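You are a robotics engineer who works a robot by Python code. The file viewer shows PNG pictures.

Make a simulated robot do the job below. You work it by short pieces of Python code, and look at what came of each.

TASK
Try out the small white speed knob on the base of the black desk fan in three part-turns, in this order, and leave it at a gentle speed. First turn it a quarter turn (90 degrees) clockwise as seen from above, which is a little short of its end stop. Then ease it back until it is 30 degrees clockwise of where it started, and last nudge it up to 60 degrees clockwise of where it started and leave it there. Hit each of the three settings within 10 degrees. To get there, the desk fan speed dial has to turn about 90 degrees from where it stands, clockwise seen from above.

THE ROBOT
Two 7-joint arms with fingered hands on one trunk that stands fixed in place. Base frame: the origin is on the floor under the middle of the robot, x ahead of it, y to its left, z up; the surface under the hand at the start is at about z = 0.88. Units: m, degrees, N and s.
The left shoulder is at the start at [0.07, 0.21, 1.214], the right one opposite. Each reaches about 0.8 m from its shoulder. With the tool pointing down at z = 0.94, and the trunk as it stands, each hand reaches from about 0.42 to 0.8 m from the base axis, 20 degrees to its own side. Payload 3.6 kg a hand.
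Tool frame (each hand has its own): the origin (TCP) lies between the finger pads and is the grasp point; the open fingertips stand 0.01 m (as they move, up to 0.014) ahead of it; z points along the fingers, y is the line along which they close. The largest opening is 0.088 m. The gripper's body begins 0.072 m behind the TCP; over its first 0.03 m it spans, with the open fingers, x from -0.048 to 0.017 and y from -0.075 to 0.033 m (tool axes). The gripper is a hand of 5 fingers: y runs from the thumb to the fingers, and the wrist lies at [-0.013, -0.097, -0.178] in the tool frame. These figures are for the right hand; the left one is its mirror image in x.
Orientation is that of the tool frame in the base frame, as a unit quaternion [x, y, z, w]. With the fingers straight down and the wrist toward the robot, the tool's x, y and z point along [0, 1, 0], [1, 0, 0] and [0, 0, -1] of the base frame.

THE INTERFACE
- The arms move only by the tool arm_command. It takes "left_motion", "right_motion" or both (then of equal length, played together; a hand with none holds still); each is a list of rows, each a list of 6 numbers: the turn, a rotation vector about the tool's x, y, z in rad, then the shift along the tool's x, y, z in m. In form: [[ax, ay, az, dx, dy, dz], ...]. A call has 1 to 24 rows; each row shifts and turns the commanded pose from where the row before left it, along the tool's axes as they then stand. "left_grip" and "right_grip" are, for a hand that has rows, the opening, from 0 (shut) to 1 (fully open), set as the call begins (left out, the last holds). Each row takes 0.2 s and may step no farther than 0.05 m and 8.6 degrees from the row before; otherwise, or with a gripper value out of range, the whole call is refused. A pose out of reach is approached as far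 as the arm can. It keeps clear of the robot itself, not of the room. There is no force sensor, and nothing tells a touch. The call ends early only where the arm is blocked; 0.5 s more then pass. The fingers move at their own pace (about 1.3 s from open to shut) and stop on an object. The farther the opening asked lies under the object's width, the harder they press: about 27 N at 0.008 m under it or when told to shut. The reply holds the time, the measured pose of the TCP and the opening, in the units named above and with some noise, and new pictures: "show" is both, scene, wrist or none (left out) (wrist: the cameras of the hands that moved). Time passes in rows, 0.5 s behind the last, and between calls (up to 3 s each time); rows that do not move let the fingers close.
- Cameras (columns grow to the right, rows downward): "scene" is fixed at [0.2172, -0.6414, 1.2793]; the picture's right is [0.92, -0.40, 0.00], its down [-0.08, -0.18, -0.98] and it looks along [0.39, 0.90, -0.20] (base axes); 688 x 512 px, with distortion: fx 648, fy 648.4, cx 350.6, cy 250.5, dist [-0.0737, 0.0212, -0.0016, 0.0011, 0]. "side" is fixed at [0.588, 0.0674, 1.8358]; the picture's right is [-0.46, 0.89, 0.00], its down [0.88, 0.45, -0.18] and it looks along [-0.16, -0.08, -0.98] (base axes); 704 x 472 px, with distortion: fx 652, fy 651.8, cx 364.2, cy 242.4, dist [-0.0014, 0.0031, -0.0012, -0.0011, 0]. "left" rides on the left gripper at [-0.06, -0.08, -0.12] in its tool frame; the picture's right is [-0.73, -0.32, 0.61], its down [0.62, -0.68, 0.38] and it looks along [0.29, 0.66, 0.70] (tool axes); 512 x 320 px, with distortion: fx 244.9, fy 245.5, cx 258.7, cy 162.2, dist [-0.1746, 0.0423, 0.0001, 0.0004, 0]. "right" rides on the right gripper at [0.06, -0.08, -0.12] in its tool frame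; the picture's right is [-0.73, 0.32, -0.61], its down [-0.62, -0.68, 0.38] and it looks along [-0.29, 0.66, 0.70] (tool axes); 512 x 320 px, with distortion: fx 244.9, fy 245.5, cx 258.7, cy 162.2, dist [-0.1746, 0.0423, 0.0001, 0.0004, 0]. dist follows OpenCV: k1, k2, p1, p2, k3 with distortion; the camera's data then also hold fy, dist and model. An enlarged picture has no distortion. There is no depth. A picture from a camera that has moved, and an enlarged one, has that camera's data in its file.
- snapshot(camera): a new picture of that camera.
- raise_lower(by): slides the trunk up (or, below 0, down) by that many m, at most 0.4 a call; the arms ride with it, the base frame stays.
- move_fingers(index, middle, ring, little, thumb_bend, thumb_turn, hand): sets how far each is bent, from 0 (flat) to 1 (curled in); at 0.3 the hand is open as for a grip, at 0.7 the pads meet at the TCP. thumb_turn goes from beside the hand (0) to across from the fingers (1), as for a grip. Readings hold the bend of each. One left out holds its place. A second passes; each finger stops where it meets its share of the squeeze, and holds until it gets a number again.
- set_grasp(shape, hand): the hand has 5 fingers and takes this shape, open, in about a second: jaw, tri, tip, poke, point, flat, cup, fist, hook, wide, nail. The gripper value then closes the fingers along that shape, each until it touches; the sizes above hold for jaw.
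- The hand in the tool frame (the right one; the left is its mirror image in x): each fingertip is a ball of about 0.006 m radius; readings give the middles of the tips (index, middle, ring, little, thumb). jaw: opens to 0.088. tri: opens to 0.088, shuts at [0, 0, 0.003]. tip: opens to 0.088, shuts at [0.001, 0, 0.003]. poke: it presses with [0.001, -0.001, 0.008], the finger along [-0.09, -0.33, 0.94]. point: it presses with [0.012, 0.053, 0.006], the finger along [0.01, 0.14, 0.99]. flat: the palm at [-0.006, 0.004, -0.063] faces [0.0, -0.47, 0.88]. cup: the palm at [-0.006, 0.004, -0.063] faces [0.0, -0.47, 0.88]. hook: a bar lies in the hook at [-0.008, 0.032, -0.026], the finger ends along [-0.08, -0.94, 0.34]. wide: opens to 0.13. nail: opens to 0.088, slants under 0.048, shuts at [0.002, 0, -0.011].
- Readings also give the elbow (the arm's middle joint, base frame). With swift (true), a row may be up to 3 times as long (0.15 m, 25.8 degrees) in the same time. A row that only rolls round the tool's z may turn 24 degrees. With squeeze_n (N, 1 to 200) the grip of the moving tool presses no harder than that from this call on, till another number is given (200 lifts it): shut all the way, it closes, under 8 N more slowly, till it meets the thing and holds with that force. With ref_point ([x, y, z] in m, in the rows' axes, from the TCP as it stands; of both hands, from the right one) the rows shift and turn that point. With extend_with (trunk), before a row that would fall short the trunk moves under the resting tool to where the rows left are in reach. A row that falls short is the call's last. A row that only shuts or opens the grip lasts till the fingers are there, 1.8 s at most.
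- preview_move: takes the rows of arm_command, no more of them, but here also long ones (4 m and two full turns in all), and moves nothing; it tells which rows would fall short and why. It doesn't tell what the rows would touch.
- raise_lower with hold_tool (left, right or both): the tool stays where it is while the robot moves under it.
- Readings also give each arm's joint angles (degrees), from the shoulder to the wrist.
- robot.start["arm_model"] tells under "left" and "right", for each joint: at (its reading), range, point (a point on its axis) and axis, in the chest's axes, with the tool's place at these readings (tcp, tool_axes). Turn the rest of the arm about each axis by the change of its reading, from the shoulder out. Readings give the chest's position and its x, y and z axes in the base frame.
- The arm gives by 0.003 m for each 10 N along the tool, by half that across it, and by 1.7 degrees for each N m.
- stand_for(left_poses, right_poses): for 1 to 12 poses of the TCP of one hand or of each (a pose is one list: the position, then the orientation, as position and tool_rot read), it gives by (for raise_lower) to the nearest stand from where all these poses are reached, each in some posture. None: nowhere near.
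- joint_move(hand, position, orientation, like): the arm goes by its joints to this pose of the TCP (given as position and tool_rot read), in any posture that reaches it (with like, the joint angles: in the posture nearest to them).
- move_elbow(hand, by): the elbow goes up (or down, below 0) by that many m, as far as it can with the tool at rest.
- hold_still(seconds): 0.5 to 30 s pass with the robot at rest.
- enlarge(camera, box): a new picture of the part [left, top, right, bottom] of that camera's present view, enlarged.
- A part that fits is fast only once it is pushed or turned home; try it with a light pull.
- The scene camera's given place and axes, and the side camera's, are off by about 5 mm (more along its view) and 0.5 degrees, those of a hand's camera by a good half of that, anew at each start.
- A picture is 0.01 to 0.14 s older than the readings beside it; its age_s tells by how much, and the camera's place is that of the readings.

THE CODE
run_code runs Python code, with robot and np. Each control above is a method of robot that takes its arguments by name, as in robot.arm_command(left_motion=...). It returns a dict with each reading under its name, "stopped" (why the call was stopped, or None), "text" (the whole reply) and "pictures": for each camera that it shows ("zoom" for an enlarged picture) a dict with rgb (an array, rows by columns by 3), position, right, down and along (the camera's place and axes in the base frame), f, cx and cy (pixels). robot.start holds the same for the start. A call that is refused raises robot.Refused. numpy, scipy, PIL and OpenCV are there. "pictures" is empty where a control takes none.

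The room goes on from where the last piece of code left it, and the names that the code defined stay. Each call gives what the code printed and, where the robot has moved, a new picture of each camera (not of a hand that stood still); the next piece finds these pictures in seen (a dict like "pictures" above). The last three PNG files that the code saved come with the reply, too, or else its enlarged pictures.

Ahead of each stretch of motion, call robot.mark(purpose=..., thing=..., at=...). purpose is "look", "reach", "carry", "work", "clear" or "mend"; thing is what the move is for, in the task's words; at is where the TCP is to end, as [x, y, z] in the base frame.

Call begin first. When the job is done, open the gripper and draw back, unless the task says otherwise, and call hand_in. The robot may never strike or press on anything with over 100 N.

Request:
begin()

```text
The code runs in /workdir/runs/start0.
time_s: 0.0
left_position: [0.4875, 0.2774, 1.1823]
left_tool_rot: [0.707, 0.707, 0.0, -0.001]
left_opening: 0.088
left_shape: jaw
left_bend: [0.3, 0.3, 0.3, 0.3, 0.3, 0.97]
left_fingertips: [[-0.0054, 0.0489, 0.0021], [0.0093, 0.0498, 0.004], [0.0239, 0.0497, 0.0], [0.0359, 0.0482, -0.0158], [0.0, -0.0497, 0.0009]]
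left_joint angles: [-14.1, 126.8, 25.3, 118.0, 97.3, -52.5, 49.4]
left_elbow: [0.1424, 0.4495, 1.397]
right_position: [0.5218, -0.2265, 1.2261]
right_tool_rot: [0.706, 0.708, 0.001, 0.0]
right_opening: 0.0877
right_shape: jaw
right_bend: [0.3, 0.3, 0.3, 0.3, 0.3, 0.97]
right_fingertips: [[0.0051, 0.0486, 0.0015], [-0.0097, 0.0505, 0.0021], [-0.0224, 0.0502, -0.0001], [-0.0363, 0.0483, -0.0161], [-0.0005, -0.0506, 0.0007]]
right_joint angles: [-21.6, 138.0, 35.6, 107.4, 105.9, -54.2, 49.1]
right_elbow: [0.1793, -0.4045, 1.4275]
trunk travel left (down, up): [-0.75, 0.19]
chest position: [0.0026, -0.0001, 1.2145]
chest axes: [[1.0, -0.0002, -0.0022], [0.0002, 1.0, -0.0002], [0.0022, 0.0002, 1.0]]
at 0 s; pictures: scene, right, left, side
```

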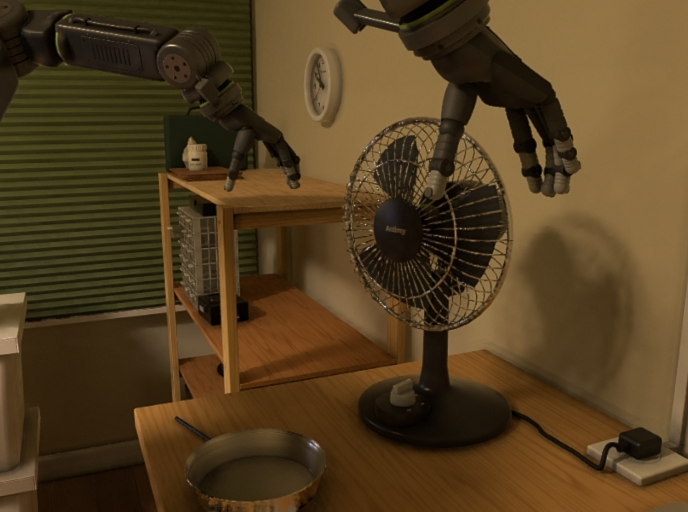

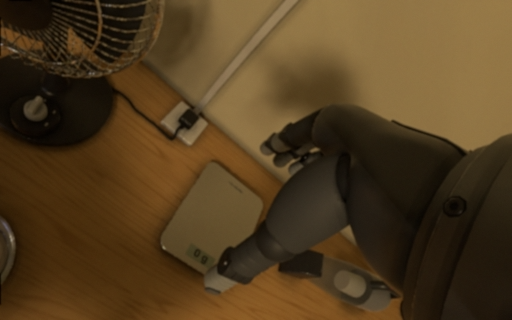

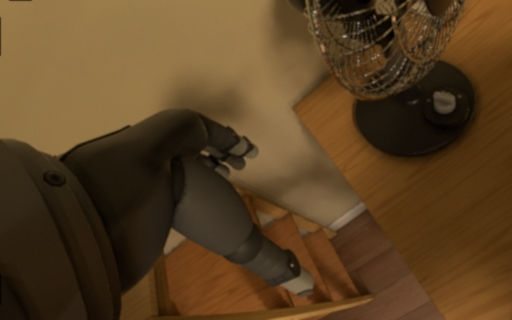

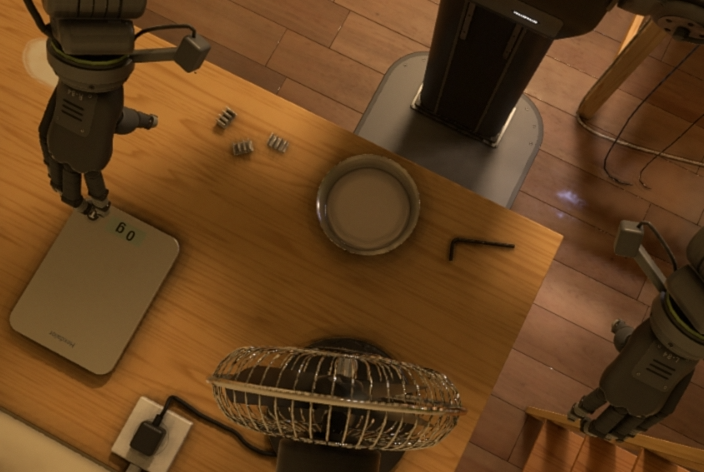

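```python
import numpy as np
from PIL import Image
print(robot.start.keys())
print(robot.start['arm_model'])
for k,v in robot.start['pictures'].items():
    print(k,{a:b for a,b in v.items() if a!='rgb'})
z1=robot.enlarge(camera='scene',box=[355,355,470,445])
z2=robot.enlarge(camera='right',box=[0,75,86,140])
z3=robot.enlarge(camera='left',box=[405,70,490,135])
for z in (z1,z2,z3):
    print({a:b for a,b in z['pictures']['zoom'].items() if a!='rgb'}, z['pictures']['zoom']['rgb'].shape)
```

```text
dict_keys(['stopped', 'text', 'time_s', 'left_position', 'left_tool_rot', 'left_opening', 'left_shape', 'left_bend', 'left_fingertips', 'left_joint angles', 'left_elbow', 'right_position', 'right_tool_rot', 'right_opening', 'right_shape', 'right_bend', 'right_fingertips', 'right_joint angles', 'right_elbow', 'trunk travel left (down, up)', 'chest position', 'chest axes', 'pictures', 'arm_model'])
{'left': {'at': [-14.11, 126.8, 25.27, 118.01, 97.33, -52.46, 49.37], 'range': [[-66.0, 170.0], [-23.0, 147.0], [-147.0, 147.0], [2.0, 144.0], [-164.0, 164.0], [-81.0, 81.0], [-172.0, 172.0]], 'point': [[0.0674, 0.1421, 0.0003], [0.0674, 0.21, 0.0003], [0.0807, 0.2837, 0.0539], [0.1398, 0.4482, 0.182], [0.2293, 0.4092, 0.1823], [0.3836, 0.29, 0.148], [0.4169, 0.29, 0.1042]], 'axis': [[0.0, -1.0, -0.0002], [0.9703, 0.0001, -0.2418], [-0.1448, -0.8006, -0.5815], [0.2391, 0.5419, -0.8057], [-0.7796, 0.6018, 0.1734], [-0.6046, -0.651, -0.459], [-0.6046, -0.0002, 0.7965]], 'slides': [False, False, False, False, False, False, False], 'tcp': [0.4811, 0.2774, -0.0295], 'tool_axes': [[0.0, 1.0, 0.0003], [1.0, 0.0, 0.0035], [0.0035, 0.0003, -1.0]]}, 'right': {'at': [-21.59, 138.01, 35.62, 107.41, 105.85, -54.19, 49.11], 'range': [[-66.0, 170.0], [-23.0, 147.0], [-147.0, 147.0], [2.0, 144.0], [-164.0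, 164.0], [-81.0, 81.0], [-172.0, 172.0]], 'point': [[0.0674, -0.1426, 0.0003], [0.0674, -0.2106, 0.0002], [0.0924, -0.2721, 0.0639], [0.177, -0.4032, 0.2143], [0.2648, -0.3609, 0.2206], [0.4185, -0.2395, 0.1919], [0.4518, -0.2395, 0.1481]], 'axis': [[0.0, -1.0, -0.0002], [-0.9306, -0.0001, 0.366], [0.2721, -0.6692, 0.6915], [-0.3428, 0.6041, 0.7194], [0.7765, 0.6132, -0.1449], [0.6022, -0.6546, 0.4569], [0.6046, 0.0003, -0.7965]], 'slides': [False, False, False, False, False, False, False], 'tcp': [0.516, -0.2268, 0.0144], 'tool_axes': [[-0.0002, 1.0, 0.0002], [1.0, 0.0002, 0.0035], [0.0035, 0.0002, -1.0]]}}
scene {'position': array([ 0.2172, -0.6414,  1.2793]), 'right': array([ 0.9159, -0.4013,  0.    ]), 'down': array([-0.0801, -0.1828, -0.9799]), 'along': array([ 0.3933,  0.8975, -0.1996]), 'f': 648.0, 'cx': 350.6, 'cy': 250.5, 'fy': 648.4, 'dist': array([-0.0737,  0.0212, -0.0016,  0.0011,  0.    ]), 'model': 'radial', 'age_s': 0.027}
right {'position': array([ 0.442 , -0.1655,  1.3455]), 'right': array([ 0.3228, -0.726 ,  0.6071]), 'down': array([-0.6815, -0.6235, -0.3833]), 'along': array([ 0.6568, -0.2901, -0.6961]), 'f': 244.9, 'cx': 258.7, 'cy': 162.2, 'fy': 245.5, 'dist': array([-1.746e-01,  4.230e-02,  1.000e-04,  4.000e-04,  0.000e+00]), 'model': 'radial', 'age_s': 0.042}
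left {'position': array([0.4056, 0.2191, 1.3009]), 'right': array([-0.3227, -0.7262, -0.6071]), 'down': array([-0.6815,  0.6233, -0.3833]), 'along': array([ 0.6568,  0.2901, -0.6961]), 'f': 244.9, 'cx': 258.7, 'cy': 162.2, 'fy': 245.5, 'dist': array([-1.746e-01,  4.230e-02,  1.000e-04,  4.000e-04,  0.000e+00]), 'model': 'radial', 'age_s': 0.021}
side {'position': array([0.588 , 0.0674, 1.8358]), 'right': array([-0.4554,  0.8903,  0.    ]), 'down': array([ 0.8755,  0.4478, -0.1817]), 'along': array([-0.1618, -0.0828, -0.9833]), 'f': 652.0, 'cx': 364.2, 'cy': 242.4, 'fy': 651.8, 'dist': array([-0.0014,  0.0031, -0.0012, -0.0011,  0.    ]), 'model': 'radial', 'age_s': 0.028}
{'position': array([ 0.2172, -0.6414,  1.2793]), 'right': array([ 0.9159, -0.4013,  0.    ]), 'down': array([-0.0801, -0.1828, -0.9799]), 'along': array([ 0.3933,  0.8975, -0.1996]), 'f': 3603.2, 'cx': -3.1, 'cy': -582.4, 'age_s': 0.027} (510, 688, 3)
{'position': array([ 0.442 , -0.1655,  1.3455]), 'right': array([ 0.3228, -0.726 ,  0.6071]), 'down': array([-0.6815, -0.6235, -0.3833]), 'along': array([ 0.6568, -0.2901, -0.6961]), 'f': 959.5, 'cx': 1238.1, 'cy': 415.5, 'age_s': 0.042} (320, 512, 3)
{'position': array([0.4056, 0.2191, 1.3009]), 'right': array([-0.3227, -0.7262, -0.6071]), 'down': array([-0.6815,  0.6233, -0.3833]), 'along': array([ 0.6568,  0.2901, -0.6961]), 'f': 965.4, 'cx': -598.2, 'cy': 434.4, 'age_s': 0.021} (320, 512, 3)
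at 0 s; pictures: 002_zoom.png, 003_zoom.png, 004_zoom.png
```

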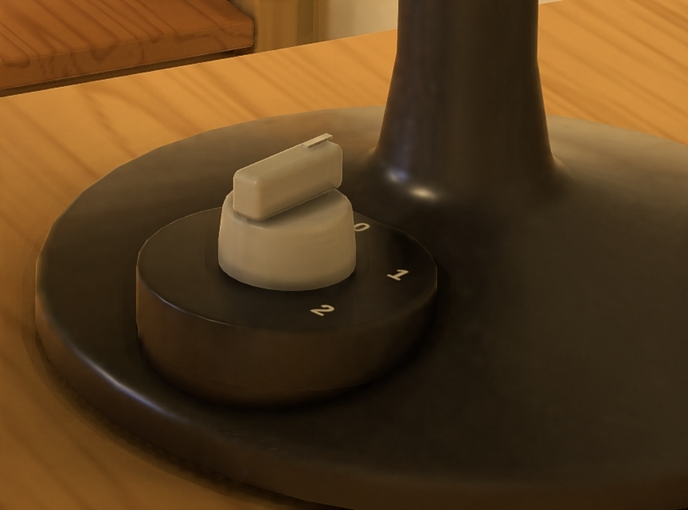

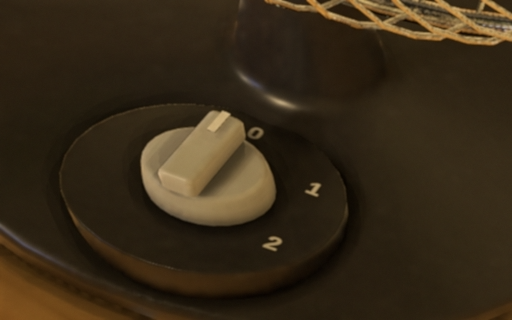

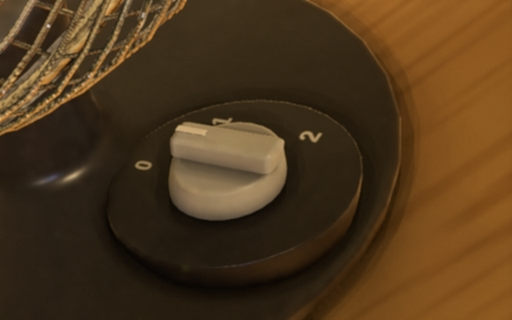

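```python
import cv2
Z={'scene':z1['pictures']['zoom'],'right':z2['pictures']['zoom'],'left':z3['pictures']['zoom']}
def ray(c,u,v):
    if 'dist' in c and c.get('dist') is not None:
        K=np.array([[c['f'],0,c['cx']],[0,c.get('fy',c['f']),c['cy']],[0,0,1]])
        x,y=cv2.undistortPointsIter(np.array([[[u,v]]],float),K,np.array(c['dist']),None,None,(3,100,1e-10)).ravel()
    else:
        x=(u-c['cx'])/c['f'];y=(v-c['cy'])/c['f']
    d=x*np.array(c['right'])+y*np.array(c['down'])+np.array(c['along'])
    return np.array(c['position']),d/np.linalg.norm(d)
def tri(obs):
    A=np.zeros((3,3));b=np.zeros(3);rs=[]
    for c,u,v in obs:
        p,d=ray(c,u,v);M=np.eye(3)-np.outer(d,d);A+=M;b+=M@p;rs.append((p,M))
    X=np.linalg.solve(A,b)
    return X,[round(float(np.linalg.norm(M@(X-p))),4) for p,M in rs]
def proj(c,X):
    X=np.atleast_2d(X)-np.array(c['position'])
    P=np.stack([X@np.array(c['right']),X@np.array(c['down']),X@np.array(c['along'])],1)
    if c.get('dist') is not None:
        K=np.array([[c['f'],0,c['cx']],[0,c.get('fy',c['f']),c['cy']],[0,0,1]])
        return cv2.projectPoints(P,np.zeros(3),np.zeros(3),K,np.array(c['dist']))[0][:,0]
    return np.stack([c['cx']+c['f']*P[:,0]/P[:,2],c['cy']+c['f']*P[:,1]/P[:,2]],1)
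def onz(c,u,v,z):
    p,d=ray(c,u,v);return p+d*(z-p[2])/d[2]
np.set_printoptions(precision=4,suppress=True)
print('0',tri([(Z['scene'],361,228),(Z['right'],255,133),(Z['left'],144,166)]))
print('1',tri([(Z['scene'],398,274),(Z['right'],313,189),(Z['left'],222,121)]))
print('2',tri([(Z['scene'],322,310),(Z['right'],272,243),(Z['left'],311,137)]))
print('mark',tri([(Z['scene'],317,140),(Z['right'],218,121),(Z['left'],191,130)]))
print('tail',tri([(Z['scene'],246,175),(Z['right'],175,177),(Z['left'],274,148)]))
z4=robot.enlarge(camera='side',box=[290,325,410,405])
z5=robot.enlarge(camera='scene',box=[300,100,560,460])
z6=robot.enlarge(camera='side',box=[190,300,490,472])
for z in (z4,z5,z6):
    print({a:b for a,b in z['pictures']['zoom'].items() if a!='rgb'}, z['pictures']['zoom']['rgb'].shape)
```

```text
0 (array([0.6233, 0.0599, 0.9189]), [0.0037, 0.0047, 0.0014])
1 (array([0.6185, 0.0339, 0.9191]), [0.0038, 0.0044, 0.0011])
2 (array([0.5937, 0.025 , 0.9187]), [0.0038, 0.0046, 0.0012])
mark (array([0.6078, 0.054 , 0.9461]), [0.0038, 0.0045, 0.001])
tail (array([0.5851, 0.0458, 0.9443]), [0.004, 0.0044, 0.0007])
{'position': array([0.588 , 0.0674, 1.8358]), 'right': array([-0.4554,  0.8903,  0.    ]), 'down': array([ 0.8755,  0.4478, -0.1817]), 'along': array([-0.1618, -0.0828, -0.9833]), 'f': 3823.0, 'cx': 435.0, 'cy': -483.0, 'age_s': 0.028} (474, 704, 3)
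{'position': array([ 0.2172, -0.6414,  1.2793]), 'right': array([ 0.9159, -0.4013,  0.    ]), 'down': array([-0.0801, -0.1828, -0.9799]), 'along': array([ 0.3933,  0.8975, -0.1996]), 'f': 905.9, 'cx': 231.1, 'cy': 212.0, 'age_s': 0.027} (510, 688, 3)
{'position': array([0.588 , 0.0674, 1.8358]), 'right': array([-0.4554,  0.8903,  0.    ]), 'down': array([ 0.8755,  0.4478, -0.1817]), 'along': array([-0.1618, -0.0828, -0.9833]), 'f': 1528.8, 'cx': 408.3, 'cy': -100.7, 'age_s': 0.028} (474, 704, 3)
at 0 s; pictures: 005_zoom.png, 006_zoom.png, 007_zoom.png
```

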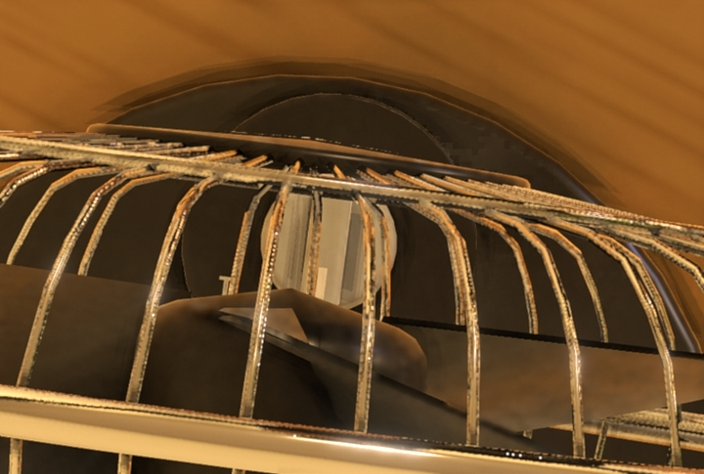

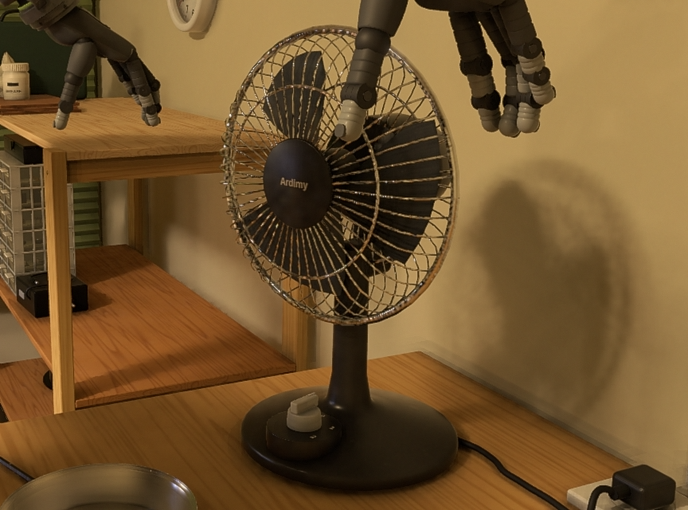

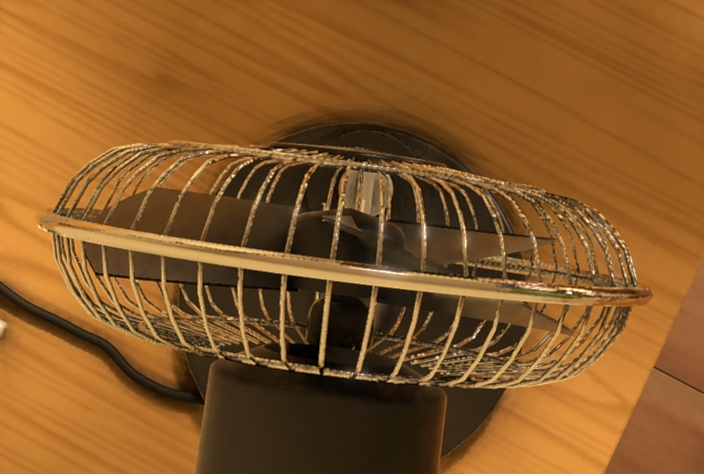

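```python
z7=robot.enlarge(camera='right',box=[0,0,240,160])
z8=robot.enlarge(camera='left',box=[280,0,512,170])
z9=robot.enlarge(camera='scene',box=[325,105,535,345])
for z in (z7,z8,z9):
    print({a:b for a,b in z['pictures']['zoom'].items() if a!='rgb'}, z['pictures']['zoom']['rgb'].shape)
```

```text
{'position': array([ 0.442 , -0.1655,  1.3455]), 'right': array([ 0.3228, -0.726 ,  0.6071]), 'down': array([-0.6815, -0.6235, -0.3833]), 'along': array([ 0.6568, -0.2901, -0.6961]), 'f': 402.0, 'cx': 518.6, 'cy': 323.5, 'age_s': 0.042} (320, 512, 3)
{'position': array([0.4056, 0.2191, 1.3009]), 'right': array([-0.3227, -0.7262, -0.6071]), 'down': array([-0.6815,  0.6233, -0.3833]), 'along': array([ 0.6568,  0.2901, -0.6961]), 'f': 380.0, 'cx': 21.5, 'cy': 305.5, 'age_s': 0.021} (320, 512, 3)
{'position': array([ 0.2172, -0.6414,  1.2793]), 'right': array([ 0.9159, -0.4013,  0.    ]), 'down': array([-0.0801, -0.1828, -0.9799]), 'along': array([ 0.3933,  0.8975, -0.1996]), 'f': 1366.4, 'cx': 175.2, 'cy': 308.7, 'age_s': 0.027} (510, 688, 3)
at 0 s; pictures: 008_zoom.png, 009_zoom.png, 010_zoom.png
```

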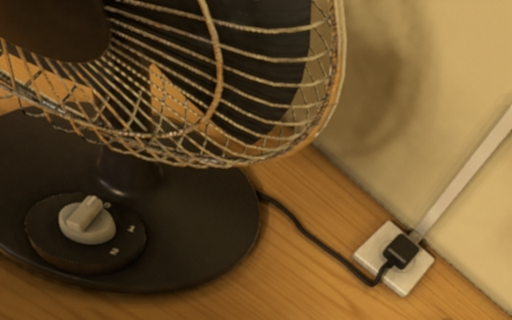

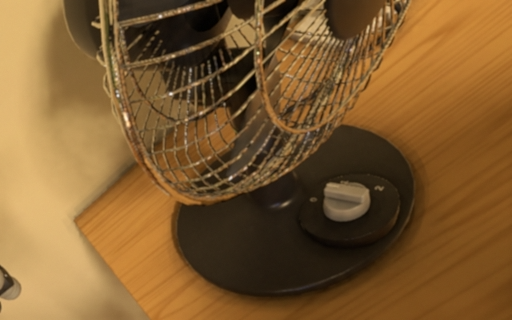

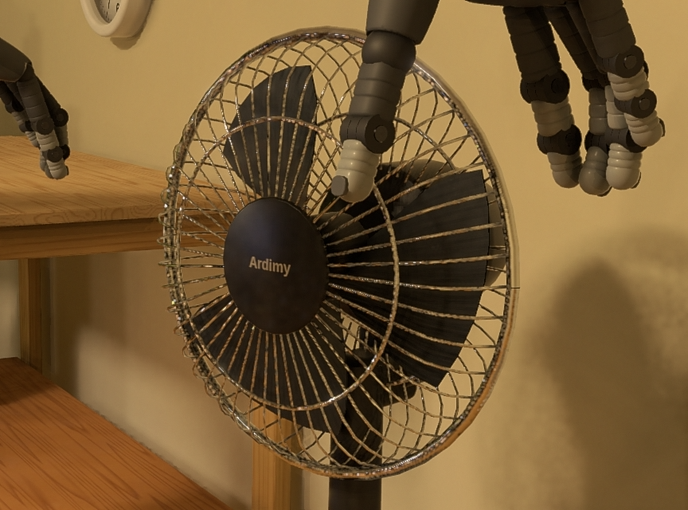

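```python
from scipy.optimize import least_squares
ZS9=z9['pictures']['zoom'];ZR7=z7['pictures']['zoom'];ZL8=z8['pictures']['zoom'];ZD6=z6['pictures']['zoom'];ZD4=z4['pictures']['zoom']
def circ(C,n,R,N=720):
    n=np.array(n,float);n/=np.linalg.norm(n)
    a=np.cross(n,[0,0,1.]) if abs(n[2])<.9 else np.cross(n,[0,1.,0]);a/=np.linalg.norm(a);b=np.cross(n,a)
    t=np.linspace(0,2*np.pi,N)
    return np.array(C)+R*(np.outer(np.cos(t),a)+np.outer(np.sin(t),b))
def cres(c,P,pts):
    q=proj(c,P);out=[]
    dist=np.linalg.norm(P.mean(0)-c['position'])
    for p in pts:
        a=q[:-1];b=q[1:];d=b-a;t=np.clip(((p-a)*d).sum(1)/((d*d).sum(1)+1e-12),0,1)
        out.append(np.min(np.linalg.norm(a+t[:,None]*d-p,axis=1))*dist/c['f'])
    return out
rim=[(ZS9,[(330,33),(250,57),(200,110),(455,104),(495,180),(513,270),(505,345),(478,410),(430,455),(370,474),(300,460),(250,425)]),
     (ZD6,[(42,221),(150,243),(300,266),(450,284),(600,296),(648,295)]),
     (ZR7,[(338,10),(343,60),(330,110),(300,146)]),
     (ZL8,[(103,10),(108,70),(125,130),(160,182),(190,200)])]
def f(p):
    n=[np.cos(p[3])*np.cos(p[5]),np.sin(p[3])*np.cos(p[5]),np.sin(p[5])]
    P=circ(p[:3],n,p[4]);return np.concatenate([cres(c,P,np.array(pts,float)) for c,pts in rim])
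r=least_squares(f,[.62,.06,1.15,.35,.13,0]);print(r.x,np.degrees(r.x[[3,5]]),np.abs(r.fun).max());RIM=r.x
ring=[(ZS9,[(270,118),(330,135),(385,215),(397,280),(385,345),(350,392),(305,407),(250,385),(200,320),(183,250),(190,180),(220,133)]),
      (ZR7,[(203,5),(219,50),(217,100),(195,128),(160,137)]),
      (ZL8,[(260,10),(259,60),(270,110),(295,130)])]
def f2(p):
    n=[np.cos(RIM[3])*np.cos(RIM[5]),np.sin(RIM[3])*np.cos(RIM[5]),np.sin(RIM[5])]
    P=circ(p[:3],n,p[3]);return np.concatenate([cres(c,P,np.array(pts,float)) for c,pts in ring])
r=least_squares(f2,[.59,.05,1.15,.085]);print(r.x,np.abs(r.fun).max());RING=r.x
# dial plate top circle
pl=[(Z['scene'],[(137,266),(150,238),(190,214),(160,302),(210,322),(270,329),(340,323),(400,305),(436,270),(420,240),(385,221)]),
    (Z['right'],[(60,178),(75,143),(110,117),(170,104),(300,138),(335,170),(347,210),(330,245),(290,267),(230,273),(160,262),(100,232)]),
    (Z['left'],[(108,200),(130,155),(190,115),(260,100),(320,112),(355,145),(361,180),(340,220),(290,252),(220,267),(150,258),(118,232)]),
    (ZD4,[(235,131),(270,106),(330,94),(390,107),(430,136),(452,162)])]
def f3(p):
    P=circ(p[:3],[0,0,1],p[3]);return np.concatenate([cres(c,P,np.array(pts,float)) for c,pts in pl])
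r=least_squares(f3,[.596,.05,.919,.036]);print(r.x,r.fun);PL=r.x
# each camera alone at fixed z
for c,pts in pl:
    r=least_squares(lambda p:cres(c,circ([p[0],p[1],.919],[0,0,1],p[2]),np.array(pts,float)),[.596,.05,.036]);print(r.x,np.abs(r.fun).max())
```

```text
[ 0.6229  0.0587  1.147   0.3517  0.1313 -0.0247] [20.1522 -1.4165] 0.0061446165821643535
[0.5857 0.045  1.149  0.0841] 0.004520705058765364
[0.6004 0.0496 0.9175 0.0345] [0.0066 0.0046 0.0021 0.0058 0.0035 0.0013 0.0011 0.0031 0.0059 0.0032
 0.0021 0.0028 0.     0.0028 0.0039 0.0034 0.0037 0.0034 0.0021 0.0005
 0.0043 0.0067 0.0082 0.0032 0.0045 0.0034 0.0015 0.0002 0.0014 0.0038
 0.0049 0.0037 0.0018 0.0012 0.0012 0.0012 0.0007 0.0012 0.0026 0.0037
 0.0038]
[0.5927 0.0486 0.0346] 0.0011342454977566103
[0.6035 0.0499 0.0346] 0.0021780740357926058
[0.5966 0.0505 0.0341] 0.0007809788188619745
[0.6025 0.0469 0.0339] 0.00023806630668770718
at 0 s; pictures: none, as the robot has not moved
```

```python
from scipy.spatial.transform import Rotation as Rot
h1=robot.enlarge(camera='scene',box=[320,0,620,215])['pictures']['zoom']
h2=robot.enlarge(camera='side',box=[0,0,260,235])['pictures']['zoom']
h3=robot.enlarge(camera='scene',box=[140,20,330,205])['pictures']['zoom']
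pR=np.array(robot.start['right_position']);RR=Rot.from_quat(robot.start['right_tool_rot']).as_matrix()
pL=np.array(robot.start['left_position']);RL=Rot.from_quat(robot.start['left_tool_rot']).as_matrix()
def grid(c,p,R,x0,name,sc=1.6):
    im=cv2.resize(np.ascontiguousarray(c['rgb']),None,fx=sc,fy=sc,interpolation=cv2.INTER_CUBIC)
    im=(255*(im/255.)**0.6).astype(np.uint8)
    for y in np.arange(-.12,.081,.02):
        for z in np.arange(-.18,.021,.02):
            q=proj(c,p+R@np.array([x0,y,z]))[0]*sc
            col=(255,0,0) if abs(y)<1e-6 or abs(z)<1e-6 else (0,255,255)
            cv2.circle(im,tuple(int(a) for a in q),2,col,-1)
    Image.fromarray(im).save(name)
grid(h1,pR,RR,-0.035,'g1.png');grid(h3,pL,RL,-0.005,'g3.png')
Image.fromarray((255*(h2['rgb']/255.)**0.6).astype(np.uint8)).save('g2.png')
```

```text
at 0 s; pictures: g1.png, g3.png, g2.png
```

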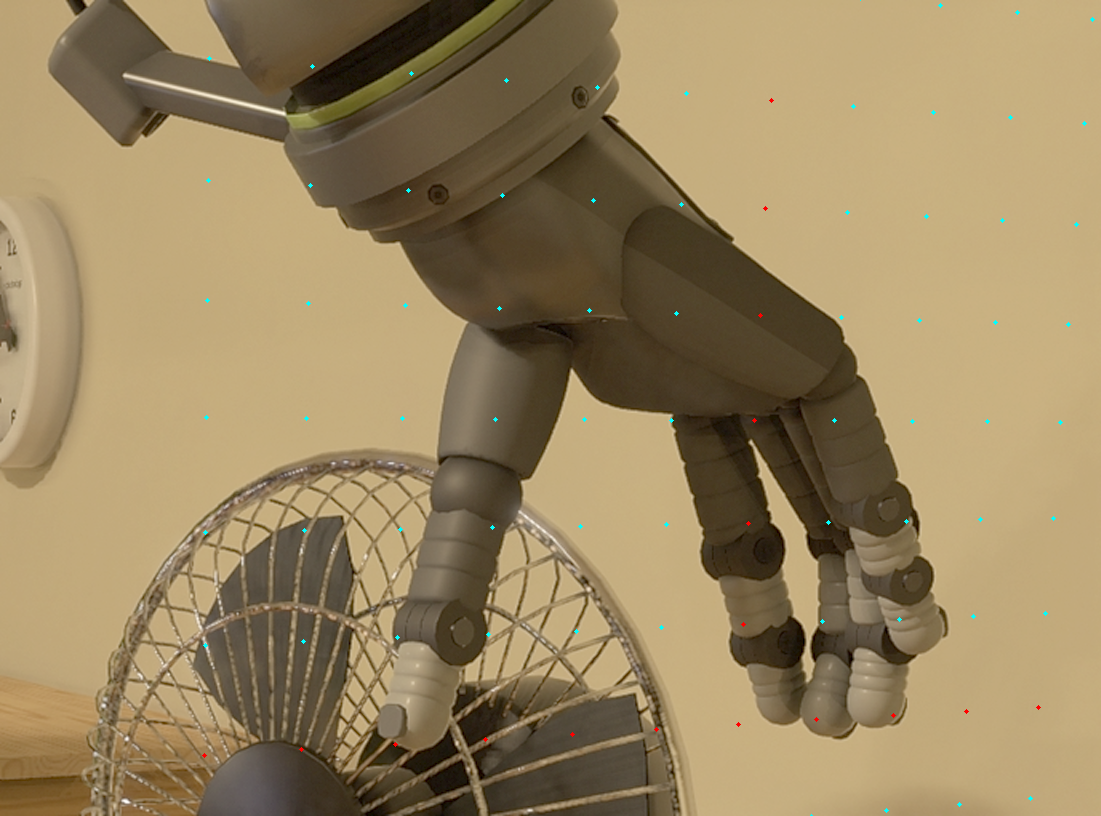

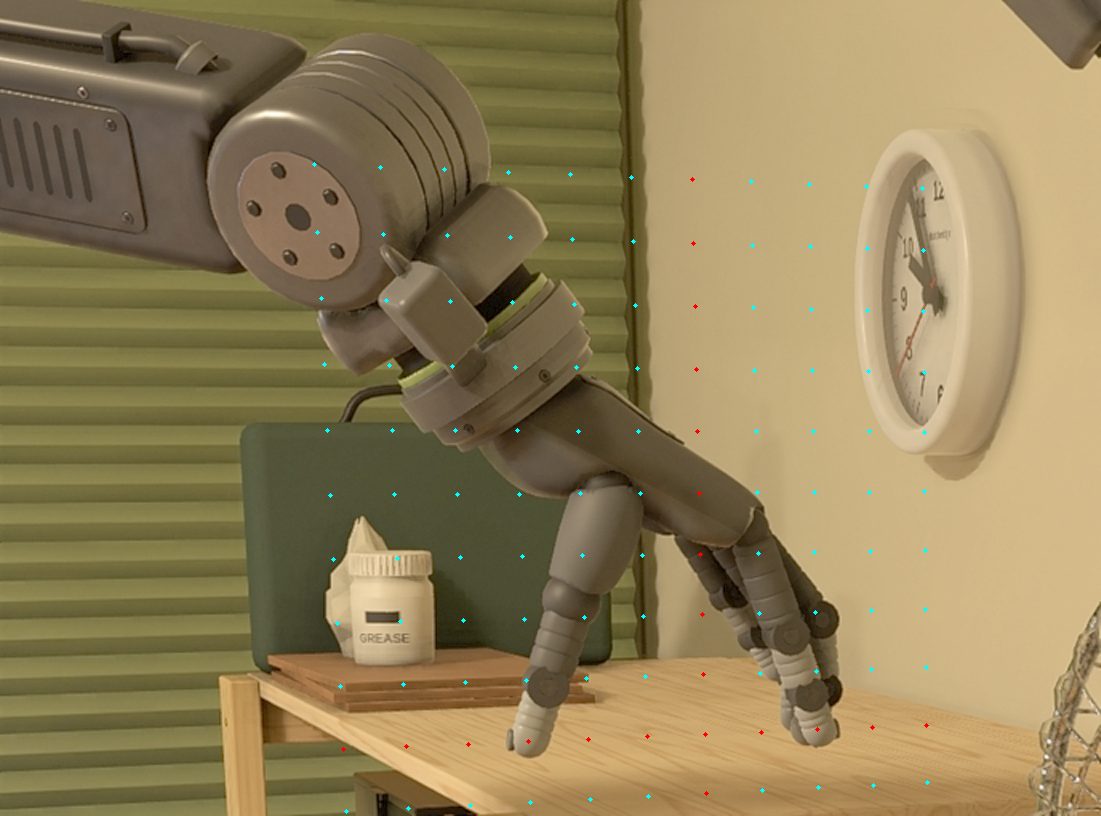

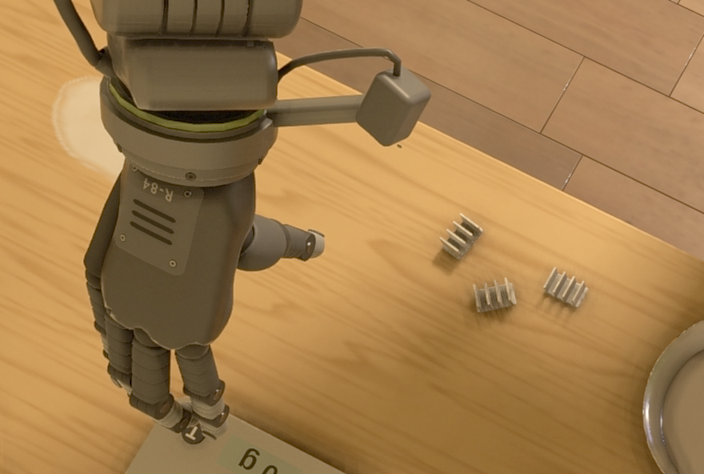

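```python
K=np.array([0.598,0.049,0.927]); FH=np.radians(20.2)
U=np.array([np.cos(FH),np.sin(FH),0]);V=np.array([-np.sin(FH),np.cos(FH),0])
# stem + base + bowl
st,e=tri([(Z['scene'],466,60),(ZD6,328,320)]) if False else (None,None)
base=[(ZR7,[(258,200),(255,245),(215,280),(150,293),(80,286),(20,265)]),(ZL8,[(175,230),(200,275),(260,295),(330,285),(395,250),(417,200),(400,155),(350,126)]),
      (z5['pictures']['zoom'],[(243,432),(270,468),(350,489),(430,478),(458,445)])]
r=least_squares(lambda p:np.concatenate([cres(c,circ(p[:3],[0,0,1],p[3]),np.array(pts,float)) for c,pts in base]),[.64,.06,.89,.09]);print('base',r.x)
S=robot.start['pictures']
bowl=[(S['scene'],[(186,468),(210,441),(260,430),(305,437),(327,460),(310,485),(255,500),(205,492)]),(S['side'],[(316,203),(330,168),(368,153),(405,167),(421,203),(405,240),(368,255),(330,239)])]
r=least_squares(lambda p:np.concatenate([cres(c,circ(p[:3],[0,0,1],p[3]),np.array(pts,float)) for c,pts in bowl]),[.4,.0,.93,.07]);print('bowl',r.x);BOWL=r.x
# stem from scene zoom: intersect ray with the fan's mid plane
for u,v in [(398,30),(538,30),(468,30),(372,170),(560,175),(466,172)]:
    p,d=ray(Z['scene'],u,v);K0=np.array([0.5927,0.0486,0]);t=((K0-p)@V)/(d@V);X=p+t*d;print('stem',(X-K0)@U,X[2])
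# knob sizes from scene zoom
for u,v in [(219,262),(356,262),(221,212),(352,208)]:
    p,d=ray(Z['scene'],u,v);n=np.array([.5927,.0486,0])-p;n[2]=0;n/=np.linalg.norm(n);t=((np.array([.5927,.0486,0])-p)@n)/(d@n);X=p+t*d
    print('knob',np.linalg.norm(X[:2]-[.5927,.0486]),X[2])
```

```text
base [0.6608 0.0718 0.8877 0.1057]
bowl [ 0.3807 -0.0294  0.9219  0.0752]
stem 0.03928275940802348 0.9658193289215464
stem 0.09372586734550052 0.9512180825946955
stem 0.06588478128116915 0.9586848597687541
stem 0.030835643952599273 0.9328834288014966
stem 0.10474075874941466 0.9094719831083029
stem 0.0666369057679232 0.9216730174528647
knob 0.015249065387359373 0.918662496844061
knob 0.016520992631505298 0.9199094318047062
knob 0.014938055822781847 0.9311321670175707
knob 0.015334177957106065 0.9332694106278474
at 0 s; pictures: none, as the robot has not moved
```

```python
def Rtool(h,roll,pitch):
    # h: heading of tool y; roll: wrist leans to tool +x; pitch: wrist leans to tool -y
    h=np.radians(h);y=np.array([np.cos(h),np.sin(h),0]);z=np.array([0,0,-1.]);x=np.cross(y,z)
    R0=np.stack([x,y,z],1)
    return R0@Rot.from_euler('x',-pitch,degrees=True).as_matrix()@Rot.from_euler('y',-roll,degrees=True).as_matrix()
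print(Rtool(0,30,0)@[0,0,-1],Rtool(0,0,30)@[0,0,-1])
def seg(a,b,r,n=5): return [list(np.array(a)+(np.array(b)-np.array(a))*t)+[r] for t in np.linspace(0,1,n)]
kn=[(0.009,0.015,-0.068),(-0.008,0.022,-0.069),(-0.024,0.021,-0.069),(-0.039,0.014,-0.07)]
pip=[(0.008,0.030,-0.034),(-0.009,0.040,-0.036),(-0.023,0.040,-0.037),(-0.038,0.034,-0.043)]
tips=[(0.005,0.035,0.003),(-0.009,0.04,0.003),(-0.023,0.04,0),(-0.036,0.04,-0.014)]
body=[];fing=[]
for k_,p_,t_ in zip(kn,pip,tips):
    body+=seg(k_,(-0.013+(k_[0]+0.013)*.6,-0.045,-0.112),0.012,8)+seg(k_,p_,0.009)
    fing+=seg(p_,t_,0.007)
body+=seg((0.005,-0.035,-0.08),(0.003,-0.04,-0.05),0.014)
fing+=seg((0.003,-0.04,-0.05),(0,-0.035,0.002),0.008)
body+=seg((-0.013,-0.066,-0.136),(-0.013,-0.097,-0.178),0.042)+seg((0.06,-0.08,-0.12),(0.065,-0.09,-0.135),0.018,2)
body=np.array(body);fing=np.array(fing)
prof=np.array([(-0.05,0),(-0.045,0.1),(-0.02,0.127),(-0.005,0.136),(0.005,0.136),(0.02,0.126),(0.035,0.113),(0.043,0.095),(0.048,0.04),(0.052,0)])
from matplotlib.path import Path
def dcage(P):
    Q=P-RIM[:3];d=-(Q@U);r=np.hypot(Q@V,Q[:,2]);X=np.stack([d,r],1)
    a=prof[:-1];b=prof[1:];e=b-a
    t=np.clip(((X[:,None]-a)*e).sum(2)/(e*e).sum(1),0,1)
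    D=np.linalg.norm(a+t[...,None]*e-X[:,None],axis=2).min(1)
    ins=(r<np.interp(d,prof[:,0],prof[:,1],left=-1,right=-1))
    return np.where(ins,-D,D)
def clear(p,R):
    A=np.vstack([body,fing]);P=p+A[:,:3]@R.T;rr=A[:,3]
    c=(dcage(P)-rr).min()
    s=(np.linalg.norm((P-(K+0.066*U))[:,:2],axis=1)-0.019-rr).min()
    B=p+body[:,:3]@R.T
    t=(B[:,2]-body[:,3]-0.88).min()
    db=np.maximum(np.linalg.norm(B[:,:2]-BOWL[:2],axis=1)-BOWL[3],0)
    bw=(np.hypot(db,np.maximum(B[:,2]-BOWL[2],0))-body[:,3]).min()
    return np.array([c,s,t,bw])
AM=robot.start['arm_model']['right']
CH=np.array(robot.start['chest position']);CA=np.array(robot.start['chest axes']).T
def fk(q,dz=0,full=False):
    R=np.eye(3);t=np.zeros(3);pts=[]
    for i in range(7):
        a=np.array(AM['axis'][i]);a/=np.linalg.norm(a);p=np.array(AM['point'][i])
        pts.append(R@p+t)
        Ri=Rot.from_rotvec(a*np.radians(q[i]-AM['at'][i])).as_matrix()
        t=t+R@(p-Ri@p);R=R@Ri
    P=CA@(R@np.array(AM['tcp'])+t)+CH+[0,0,dz];Rr=CA@R@np.array(AM['tool_axes']).T
    if full: return P,Rr,np.array(pts)@CA.T+CH+[0,0,dz]
    return P,Rr
print(fk(AM['at']))
for roll in (0,20,30,40,50,60):
  for pitch in (0,10):
    s=''
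    for h0 in (65,80,95,110,125,140,155):
        c=np.min([clear(K,Rtool(h,roll,pitch)) for h in np.linspace(h0,h0-90,10)],0)
        s+=' | %d: %3.0f %3.0f %3.0f'%(h0,c[0]*1e3,c[1]*1e3,c[3]*1e3)
    print(roll,pitch,s)
```

```text
[0.    0.5   0.866] [-0.5    0.     0.866]
Traceback (most recent call last):
  File "code7", line 21, in <module>
    from matplotlib.path import Path
ModuleNotFoundError: No module named 'matplotlib'
at 0 s; pictures: none, as the robot has not moved
```

```python
def dcage(P):
    Q=P-RIM[:3];d=-(Q@U);r=np.hypot(Q@V,Q[:,2]);X=np.stack([d,r],1)
    a=prof[:-1];b=prof[1:];e=b-a
    t=np.clip(((X[:,None]-a)*e).sum(2)/(e*e).sum(1),0,1)
    D=np.linalg.norm(a+t[...,None]*e-X[:,None],axis=2).min(1)
    ins=(r<np.interp(d,prof[:,0],prof[:,1],left=-1,right=-1))
    return np.where(ins,-D,D)
def clear(p,R):
    A=np.vstack([body,fing]);P=p+A[:,:3]@R.T;rr=A[:,3]
    c=(dcage(P)-rr).min()
    s=(np.linalg.norm((P-(K+0.066*U))[:,:2],axis=1)-0.019-rr).min()
    B=p+body[:,:3]@R.T
    t=(B[:,2]-body[:,3]-0.88).min()
    db=np.maximum(np.linalg.norm(B[:,:2]-BOWL[:2],axis=1)-BOWL[3],0)
    bw=(np.hypot(db,np.maximum(B[:,2]-BOWL[2],0))-body[:,3]).min()
    return np.array([c,s,t,bw])
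AM=robot.start['arm_model']['right']
CH=np.array(robot.start['chest position']);CA=np.array(robot.start['chest axes']).T
def fk(q,dz=0,full=False):
    R=np.eye(3);t=np.zeros(3);pts=[]
    for i in range(7):
        a=np.array(AM['axis'][i]);a/=np.linalg.norm(a);p=np.array(AM['point'][i])
        pts.append(R@p+t)
        Ri=Rot.from_rotvec(a*np.radians(q[i]-AM['at'][i])).as_matrix()
        t=t+R@(p-Ri@p);R=R@Ri
    P=CA@(R@np.array(AM['tcp'])+t)+CH+[0,0,dz];Rr=CA@R@np.array(AM['tool_axes']).T
    if full: return P,Rr,np.array(pts)@CA.T+CH+[0,0,dz]
    return P,Rr
print(fk(AM['at']))
for roll in (0,20,30,40,50,60):
  for pitch in (0,10):
    s=''
    for h0 in (65,80,95,110,125,140,155):
        c=np.min([clear(K,Rtool(h,roll,pitch)) for h in np.linspace(h0,h0-90,10)],0)
        s+=' | %d: %3.0f %3.0f %3.0f'%(h0,c[0]*1e3,c[1]*1e3,c[3]*1e3)
    print(roll,pitch,s)
```

```text
(array([ 0.5186, -0.227 ,  1.2278]), array([[ 0.    ,  1.    ,  0.0013],
       [ 1.    ,  0.    , -0.    ],
       [ 0.    ,  0.0013, -1.    ]]))
0 0  | 65: -20 -13 114 | 80: -32 -14 114 | 95: -47 -13 114 | 110: -63 -14 114 | 125: -71 -13 115 | 140: -74 -14 118 | 155: -71 -22 120
0 10  | 65:  -1 -12  98 | 80: -13 -11  98 | 95: -26 -12  98 | 110: -40 -11  98 | 125: -47 -12  98 | 140: -48 -11  98 | 155: -47 -16 101
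20 0  | 65: -29  -9  84 | 80: -15  -9  84 | 95:  -7  -9  84 | 110: -19  -9  84 | 125: -34  -9  84 | 140: -49  -9  84 | 155: -65  -7  84
20 10  | 65:  -7  -5  66 | 80:  -3  -5  67 | 95:  -4  -5  66 | 110:  -8  -5  67 | 125: -21  -5  66 | 140: -36  -5  67 | 155: -41  -5  66
30 0  | 65: -31  -6  64 | 80: -18  -7  63 | 95:  -4  -6  63 | 110:  -4  -7  63 | 125: -10  -6  63 | 140: -25  -7  63 | 155: -40  -3  63
30 10  | 65:  -7  -2  47 | 80:   1  -2  47 | 95:   2  -2  47 | 110:   2  -2  47 | 125:  -0  -2  47 | 140: -14  -2  47 | 155: -29  -0  47
40 0  | 65: -25  -5  43 | 80: -10  -5  41 | 95:  -5  -4  41 | 110:  -3  -4  41 | 125:   0  -4  41 | 140:  -1  -4  41 | 155: -15   3  41
40 10  | 65:  -2  -1  27 | 80:  -0  -1  26 | 95:   2  -1  26 | 110:   4  -1  26 | 125:   6  -1  26 | 140:   8  -1  26 | 155:  -7   5  26
50 0  | 65: -11  -8  21 | 80:  -3  -7  18 | 95:  -1  -4  18 | 110:   2  -3  18 | 125:   7  -2  18 | 140:  12  -1  18 | 155:   9   6  18
50 10  | 65:  -3  -3   6 | 80:  -0  -2   4 | 95:   4   1   4 | 110:   8   1   4 | 125:  12   1   4 | 140:  15   2   4 | 155:  17   7   4
60 0  | 65:   5 -12  -2 | 80:   6 -10  -5 | 95:   7  -4  -5 | 110:  10  -1  -5 | 125:  16  -2  -5 | 140:  22   1  -5 | 155:  26  10  -5
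60 10  | 65:   4  -7 -18 | 80:   6  -5 -18 | 95:   9   1 -18 | 110:  15   1 -18 | 125:  17   1 -18 | 140:  20   4 -18 | 155:  23  11 -18
at 0 s; pictures: none, as the robot has not moved
```

```python
def RLt(h,roll,pitch): return Rtool(h,-roll,pitch)
def rows_from(p0,R0,poses):
    rows=[];p,R=np.array(p0),R0
    for p1,R1 in poses:
        rows.append(list(Rot.from_matrix(R.T@R1).as_rotvec())+list(R.T@(np.array(p1)-p)))
        p,R=np.array(p1),R1
    return [[float(a) for a in r] for r in rows]
for h0 in (-15,-25):
    Rg=RLt(h0,48,5)
    poses=[(np.array([0.47,0.15,1.06]),RLt(h0/2,24,2)),(K+[-0.06,-0.04,0.03],Rg),(K,Rg)]+[(K,RLt(h0-a,48,5)) for a in (15,30,45,60,75,90,95,30,60)]
    r=robot.preview_move(left_motion=rows_from(pL,RL,poses));print(r['text']);print({k:v for k,v in r.items() if k not in('text','pictures')})
```

```text
left hand would fall short: row 2, 3, 4, 5, 6, 7, 8, 9, 10, 11, 12 (row 2: joint 2, 6 at its end (1 is at the shoulder); short by 0.181 m and 25.0 degrees; another posture of the arm reaches the last pose; with extend_with the robot looks for a place from which the rows are in reach)
left fingertips at the last pose, as now bent (base frame): [[0.607, 0.001, 0.928], [0.617, 0.003, 0.937], [0.623, 0.006, 0.95], [0.619, 0.009, 0.97], [0.584, 0.097, 0.923]]
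{'stopped': None, 'left hand would fall short': 'row 2, 3, 4, 5, 6, 7, 8, 9, 10, 11, 12 (row 2: joint 2, 6 at its end (1 is at the shoulder); short by 0.181 m and 25.0 degrees; another posture of the arm reaches the last pose; with extend_with the robot looks for a place from which the rows are in reach)', 'left fingertips at the last pose, as now bent (base frame)': [[0.607, 0.001, 0.928], [0.617, 0.003, 0.937], [0.623, 0.006, 0.95], [0.619, 0.009, 0.97], [0.584, 0.097, 0.923]]}
left hand would fall short: row 2, 3, 4, 5, 6, 7, 8, 9, 10, 11, 12 (row 2: joint 2, 6 at its end (1 is at the shoulder); short by 0.165 m and 24.0 degrees; another posture of the arm reaches the last pose; with extend_with the robot looks for a place from which the rows are in reach)
left fingertips at the last pose, as now bent (base frame): [[0.598, 0.0, 0.927], [0.608, 0.0, 0.937], [0.615, 0.002, 0.95], [0.612, 0.006, 0.97], [0.592, 0.099, 0.923]]
{'stopped': None, 'left hand would fall short': 'row 2, 3, 4, 5, 6, 7, 8, 9, 10, 11, 12 (row 2: joint 2, 6 at its end (1 is at the shoulder); short by 0.165 m and 24.0 degrees; another posture of the arm reaches the last pose; with extend_with the robot looks for a place from which the rows are in reach)', 'left fingertips at the last pose, as now bent (base frame)': [[0.598, 0.0, 0.927], [0.608, 0.0, 0.937], [0.615, 0.002, 0.95], [0.612, 0.006, 0.97], [0.592, 0.099, 0.923]]}
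at 0 s; pictures: scene, side
```

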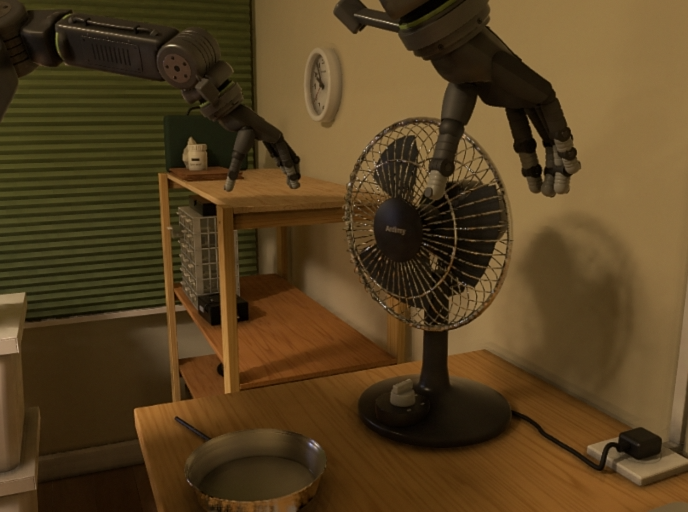

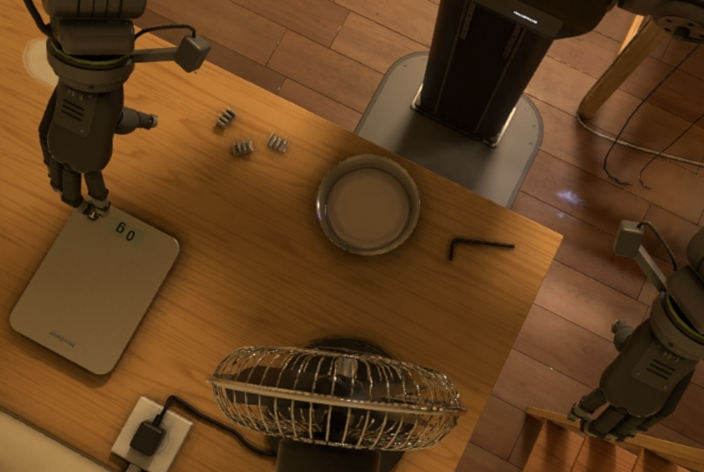

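```python
AMS=robot.start['arm_model']
def mkfk(side):
    A=AMS[side];ax=np.array(A['axis']);ax/=np.linalg.norm(ax,axis=1)[:,None];pt=np.array(A['point']);at=np.array(A['at'])
    Ks=[np.array([[0,-a[2],a[1]],[a[2],0,-a[0]],[-a[1],a[0],0]]) for a in ax];K2=[k@k for k in Ks];tcp=np.array(A['tcp']);ta=np.array(A['tool_axes']).T;I=np.eye(3)
    def f(q,dz=0):
        R=I;t=np.zeros(3);pts=[];axs=[]
        for i in range(7):
            pts.append(R@pt[i]+t);axs.append(R@ax[i]);th=np.radians(q[i]-at[i])
            Ri=I+np.sin(th)*Ks[i]+(1-np.cos(th))*K2[i]
            t=t+R@(pt[i]-Ri@pt[i]);R=R@Ri
        o=CH+[0,0,dz]
        return CA@(R@tcp+t)+o,CA@R@ta,np.array(pts)@CA.T+o,np.array(axs)@CA.T
    return f
FK={s:mkfk(s) for s in('left','right')}
RNG=np.array(AMS['left']['range'])
def ik(side,p,R,q0,dz=0,it=60):
    q=np.array(q0,float)
    for _ in range(it):
        P,Rr,pts,axs=FK[side](q,dz)
        e=np.r_[p-P,0.3*Rot.from_matrix(R@Rr.T).as_rotvec()]
        if np.linalg.norm(e)<1e-5: break
        J=np.vstack([np.cross(axs,P-pts).T,0.3*axs.T])
        dq=np.degrees(J.T@np.linalg.solve(J@J.T+1e-5*np.eye(6),e));m=np.abs(dq).max()
        q+=dq*min(1,15/m)
    return q,np.linalg.norm(e)
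def marg(q): return np.minimum(q-RNG[:,0],RNG[:,1]-q).min()
rng=np.random.default_rng(0)
def sols(side,p,R,dz=0,n=120):
    out=[]
    for _ in range(n):
        q,e=ik(side,p,R,rng.uniform(RNG[:,0],RNG[:,1]),dz)
        q=(q+180)%360-180
        if e<1e-4 and marg(q)>0: out.append(q)
    return out
np.set_printoptions(precision=3,suppress=True,linewidth=160)
for side,Rs in (('left',[RLt(h,48,5) for h in(-20,-65,-110)]),('right',[Rtool(h,48,5) for h in(150,105,60)])):
  for dz in (0,0.12):
    for R in Rs:
        ss=sols(side,K,R,dz)
        ss=[s for s in ss]
        ss.sort(key=lambda q:FK[side](q,dz)[2][3][2])
        print(side,dz,len(ss))
        for q in ss[::max(1,len(ss)//5)]: print('   ',q.round(0),round(marg(q)),FK[side](q,dz)[2][3])
```

```text
left 0 8
    [ 25. -14. -29.  84. -48. -74.  -6.] 7 [0.218 0.119 0.96 ]
    [ 24. -18. -25.  84. 129.  71. 172.] 0 [0.21  0.105 0.961]
    [ 27. -12. -32.  84. -45. -76.  -4.] 5 [0.226 0.131 0.961]
    [ 24. -18. -25.  84. 129.  71. 172.] 0 [0.209 0.104 0.961]
    [  95.    1. -129.   84.   40.  -80.   71.] 1 [0.378 0.191 1.222]
    [ 101.   -5. -139.   84. -132.   74. -103.] 7 [0.372 0.162 1.251]
    [ 103.   -8. -143.   84.   51.  -71.   80.] 4 [0.368 0.148 1.262]
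    [ 105.  -11. -147.   84.   54.  -68.   82.] 0 [0.364 0.135 1.27 ]
left 0 22
    [ 17.  -4. -18. 102.   6. -58. -61.] 19 [0.186 0.182 0.931]
    [ 28.  16. -39. 102.   8. -55. -32.] 26 [0.23  0.279 0.961]
    [ 57.  33. -79. 102.   8. -50.   8.] 31 [0.302 0.351 1.069]
    [  73.   33. -100.  102.    7.  -48.   27.] 33 [0.33  0.352 1.131]
    [  85.   30. -115.  102.    5.  -47.   42.] 32 [0.348 0.339 1.178]
    [  91.   27. -123.  102.    4.  -46.   51.] 24 [0.355 0.326 1.204]
left 0 37
    [  30.   12.  -17.   85.   66.  -70. -108.] 11 [0.246 0.265 0.968]
    [  46.   33.  -52.   85.   91.  -44. -102.] 37 [0.276 0.356 1.038]
    [ 53.  36. -64.  85. -81.  37.  77.] 44 [0.287 0.37  1.065]
    [ 69.  39. -89.  85. -58.  24.  68.] 57 [0.309 0.382 1.122]
    [  82.   38. -108.   85.  -26.   17.   45.] 39 [0.325 0.376 1.167]
    [  93.   33. -127.   85.   23.   16.    6.] 20 [0.341 0.357 1.21 ]
left 0.12 51
    [ 24. -12. -32.  64. -54. -61.  14.] 11 [0.211 0.13  1.072]
    [ 27.  -8. -40.  64. -47. -65.  18.] 15 [0.225 0.149 1.075]
    [ 32.  -3. -51.  64. -38. -70.  24.] 11 [0.246 0.171 1.084]
    [  43.    3.  -72.   64.  159.   77. -144.] 4 [0.286 0.199 1.115]
    [  70.    0. -121.   64.   19.  -77.   66.] 4 [0.354 0.185 1.217]
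    [  82.  -11. -147.   64. -138.   68.  -99.] 0 [0.362 0.133 1.27 ]
left 0.12 27
    [ 12.  -5. -15.  84.   8. -36. -69.] 18 [0.159 0.174 1.042]
    [ 18.   8. -33.  84.   3. -34. -42.] 31 [0.186 0.239 1.051]
    [ 39.  25. -71.  84.  -8. -36.   8.] 45 [0.261 0.315 1.117]
    [ 51.  27. -88.  84. -11. -38.  25.] 43 [0.293 0.323 1.154]
    [  67.   24. -113.   84.  -13.  -41.   50.] 34 [0.334 0.311 1.212]
    [  85.   11. -144.   84.  -12.  -46.   82.] 3 [0.371 0.25  1.284]
left 0.12 45
    [  27.    8.  -17.   66.   71.  -60. -129.] 21 [0.232 0.245 1.075]
    [ 32.  19. -38.  66. -92.  48.  53.] 33 [0.248 0.292 1.097]
    [ 46.  28. -68.  66. -63.  32.  48.] 49 [0.281 0.331 1.145]
    [  62.   30.  -99.   66.  163.  -22. -158.] 1 [0.316 0.338 1.199]
    [  76.   24. -128.   66. -141.  -25.  166.] 6 [0.347 0.315 1.249]
right 0 24
    [  67.    4.  -63.   30.  119.  -81. -152.] 0 [ 0.358 -0.204  1.104]
    [ 68.   4. -69.  30. -55.  79.  27.] 2 [ 0.359 -0.206  1.109]
    [  72.    5.  -87.   30.  143.  -76. -156.] 5 [ 0.364 -0.209  1.123]
    [  75.    5.  -96.   30.  153.  -74. -159.] 7 [ 0.367 -0.209  1.131]
    [  77.    5. -103.   30.  -20.   74.   20.] 7 [ 0.368 -0.208  1.137]
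    [  84.    0. -139.   30.   18.   74.   10.] 7 [ 0.373 -0.192  1.163]
right 0 47
    [  28.   -8.  -14.   84.   43.  -68. -104.] 13 [ 0.237 -0.163  0.96 ]
    [ 35.   8. -34.  84.  56. -55. -91.] 26 [ 0.265 -0.237  0.977]
    [ 64.  26. -82.  84.  77. -23. -69.] 49 [ 0.331 -0.317  1.089]
    [  87.   22. -117.   84.   61.   -1.  -29.] 30 [ 0.363 -0.302  1.184]
    [  87.   22. -117.   84. -161.    0. -166.] 3 [ 0.363 -0.301  1.186]
    [  93.   18. -128.   84.  -84.   -8.  125.] 19 [ 0.369 -0.283  1.215]
right 0 32
    [ 25.  -8. -35.  90. -14. -57. -35.] 15 [ 0.218 -0.151  0.951]
    [ 40.   7. -58.  90.  -5. -61.  -8.] 20 [ 0.281 -0.223  0.99 ]
    [ 53.  13. -75.  90.   1. -61.   8.] 20 [ 0.319 -0.25   1.038]
    [ 62.  14. -86.  90.   4. -61.  19.] 20 [ 0.34  -0.257  1.074]
    [  89.    8. -121.   90.   15.  -56.   52.] 25 [ 0.377 -0.227  1.196]
    [  98.    1. -133.   90. -162.   53. -114.] 2 [ 0.377 -0.195  1.239]
right 0.12 0
right 0.12 45
    [  26.   -4.  -20.   64.   57.  -50. -120.] 19 [ 0.231 -0.181  1.073]
    [  38.   12.  -54.   64. -100.   31.   72.] 35 [ 0.272 -0.252  1.105]
    [  51.   17.  -79.   64.  102.  -17. -109.] 40 [ 0.307 -0.275  1.148]
    [  63.   17. -102.   64.  -22.    7.   34.] 40 [ 0.335 -0.275  1.192]
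    [  70.   15. -116.   64.   46.    9.  -22.] 31 [ 0.351 -0.264  1.22 ]
right 0.12 35
    [ 17. -14. -26.  71. -23. -34. -36.] 9 [ 0.183 -0.126  1.061]
    [ 14. -20. -17.  71. -22. -31. -49.] 3 [ 0.168 -0.096  1.066]
    [ 33.   3. -59.  71. -19. -43.   1.] 26 [ 0.25  -0.204  1.084]
    [ 44.   8. -77.  71. -15. -46.  18.] 31 [ 0.287 -0.224  1.117]
    [  70.    4. -119.   71.   -1.  -50.   54.] 27 [ 0.354 -0.207  1.215]
at 0 s; pictures: none, as the robot has not moved
```

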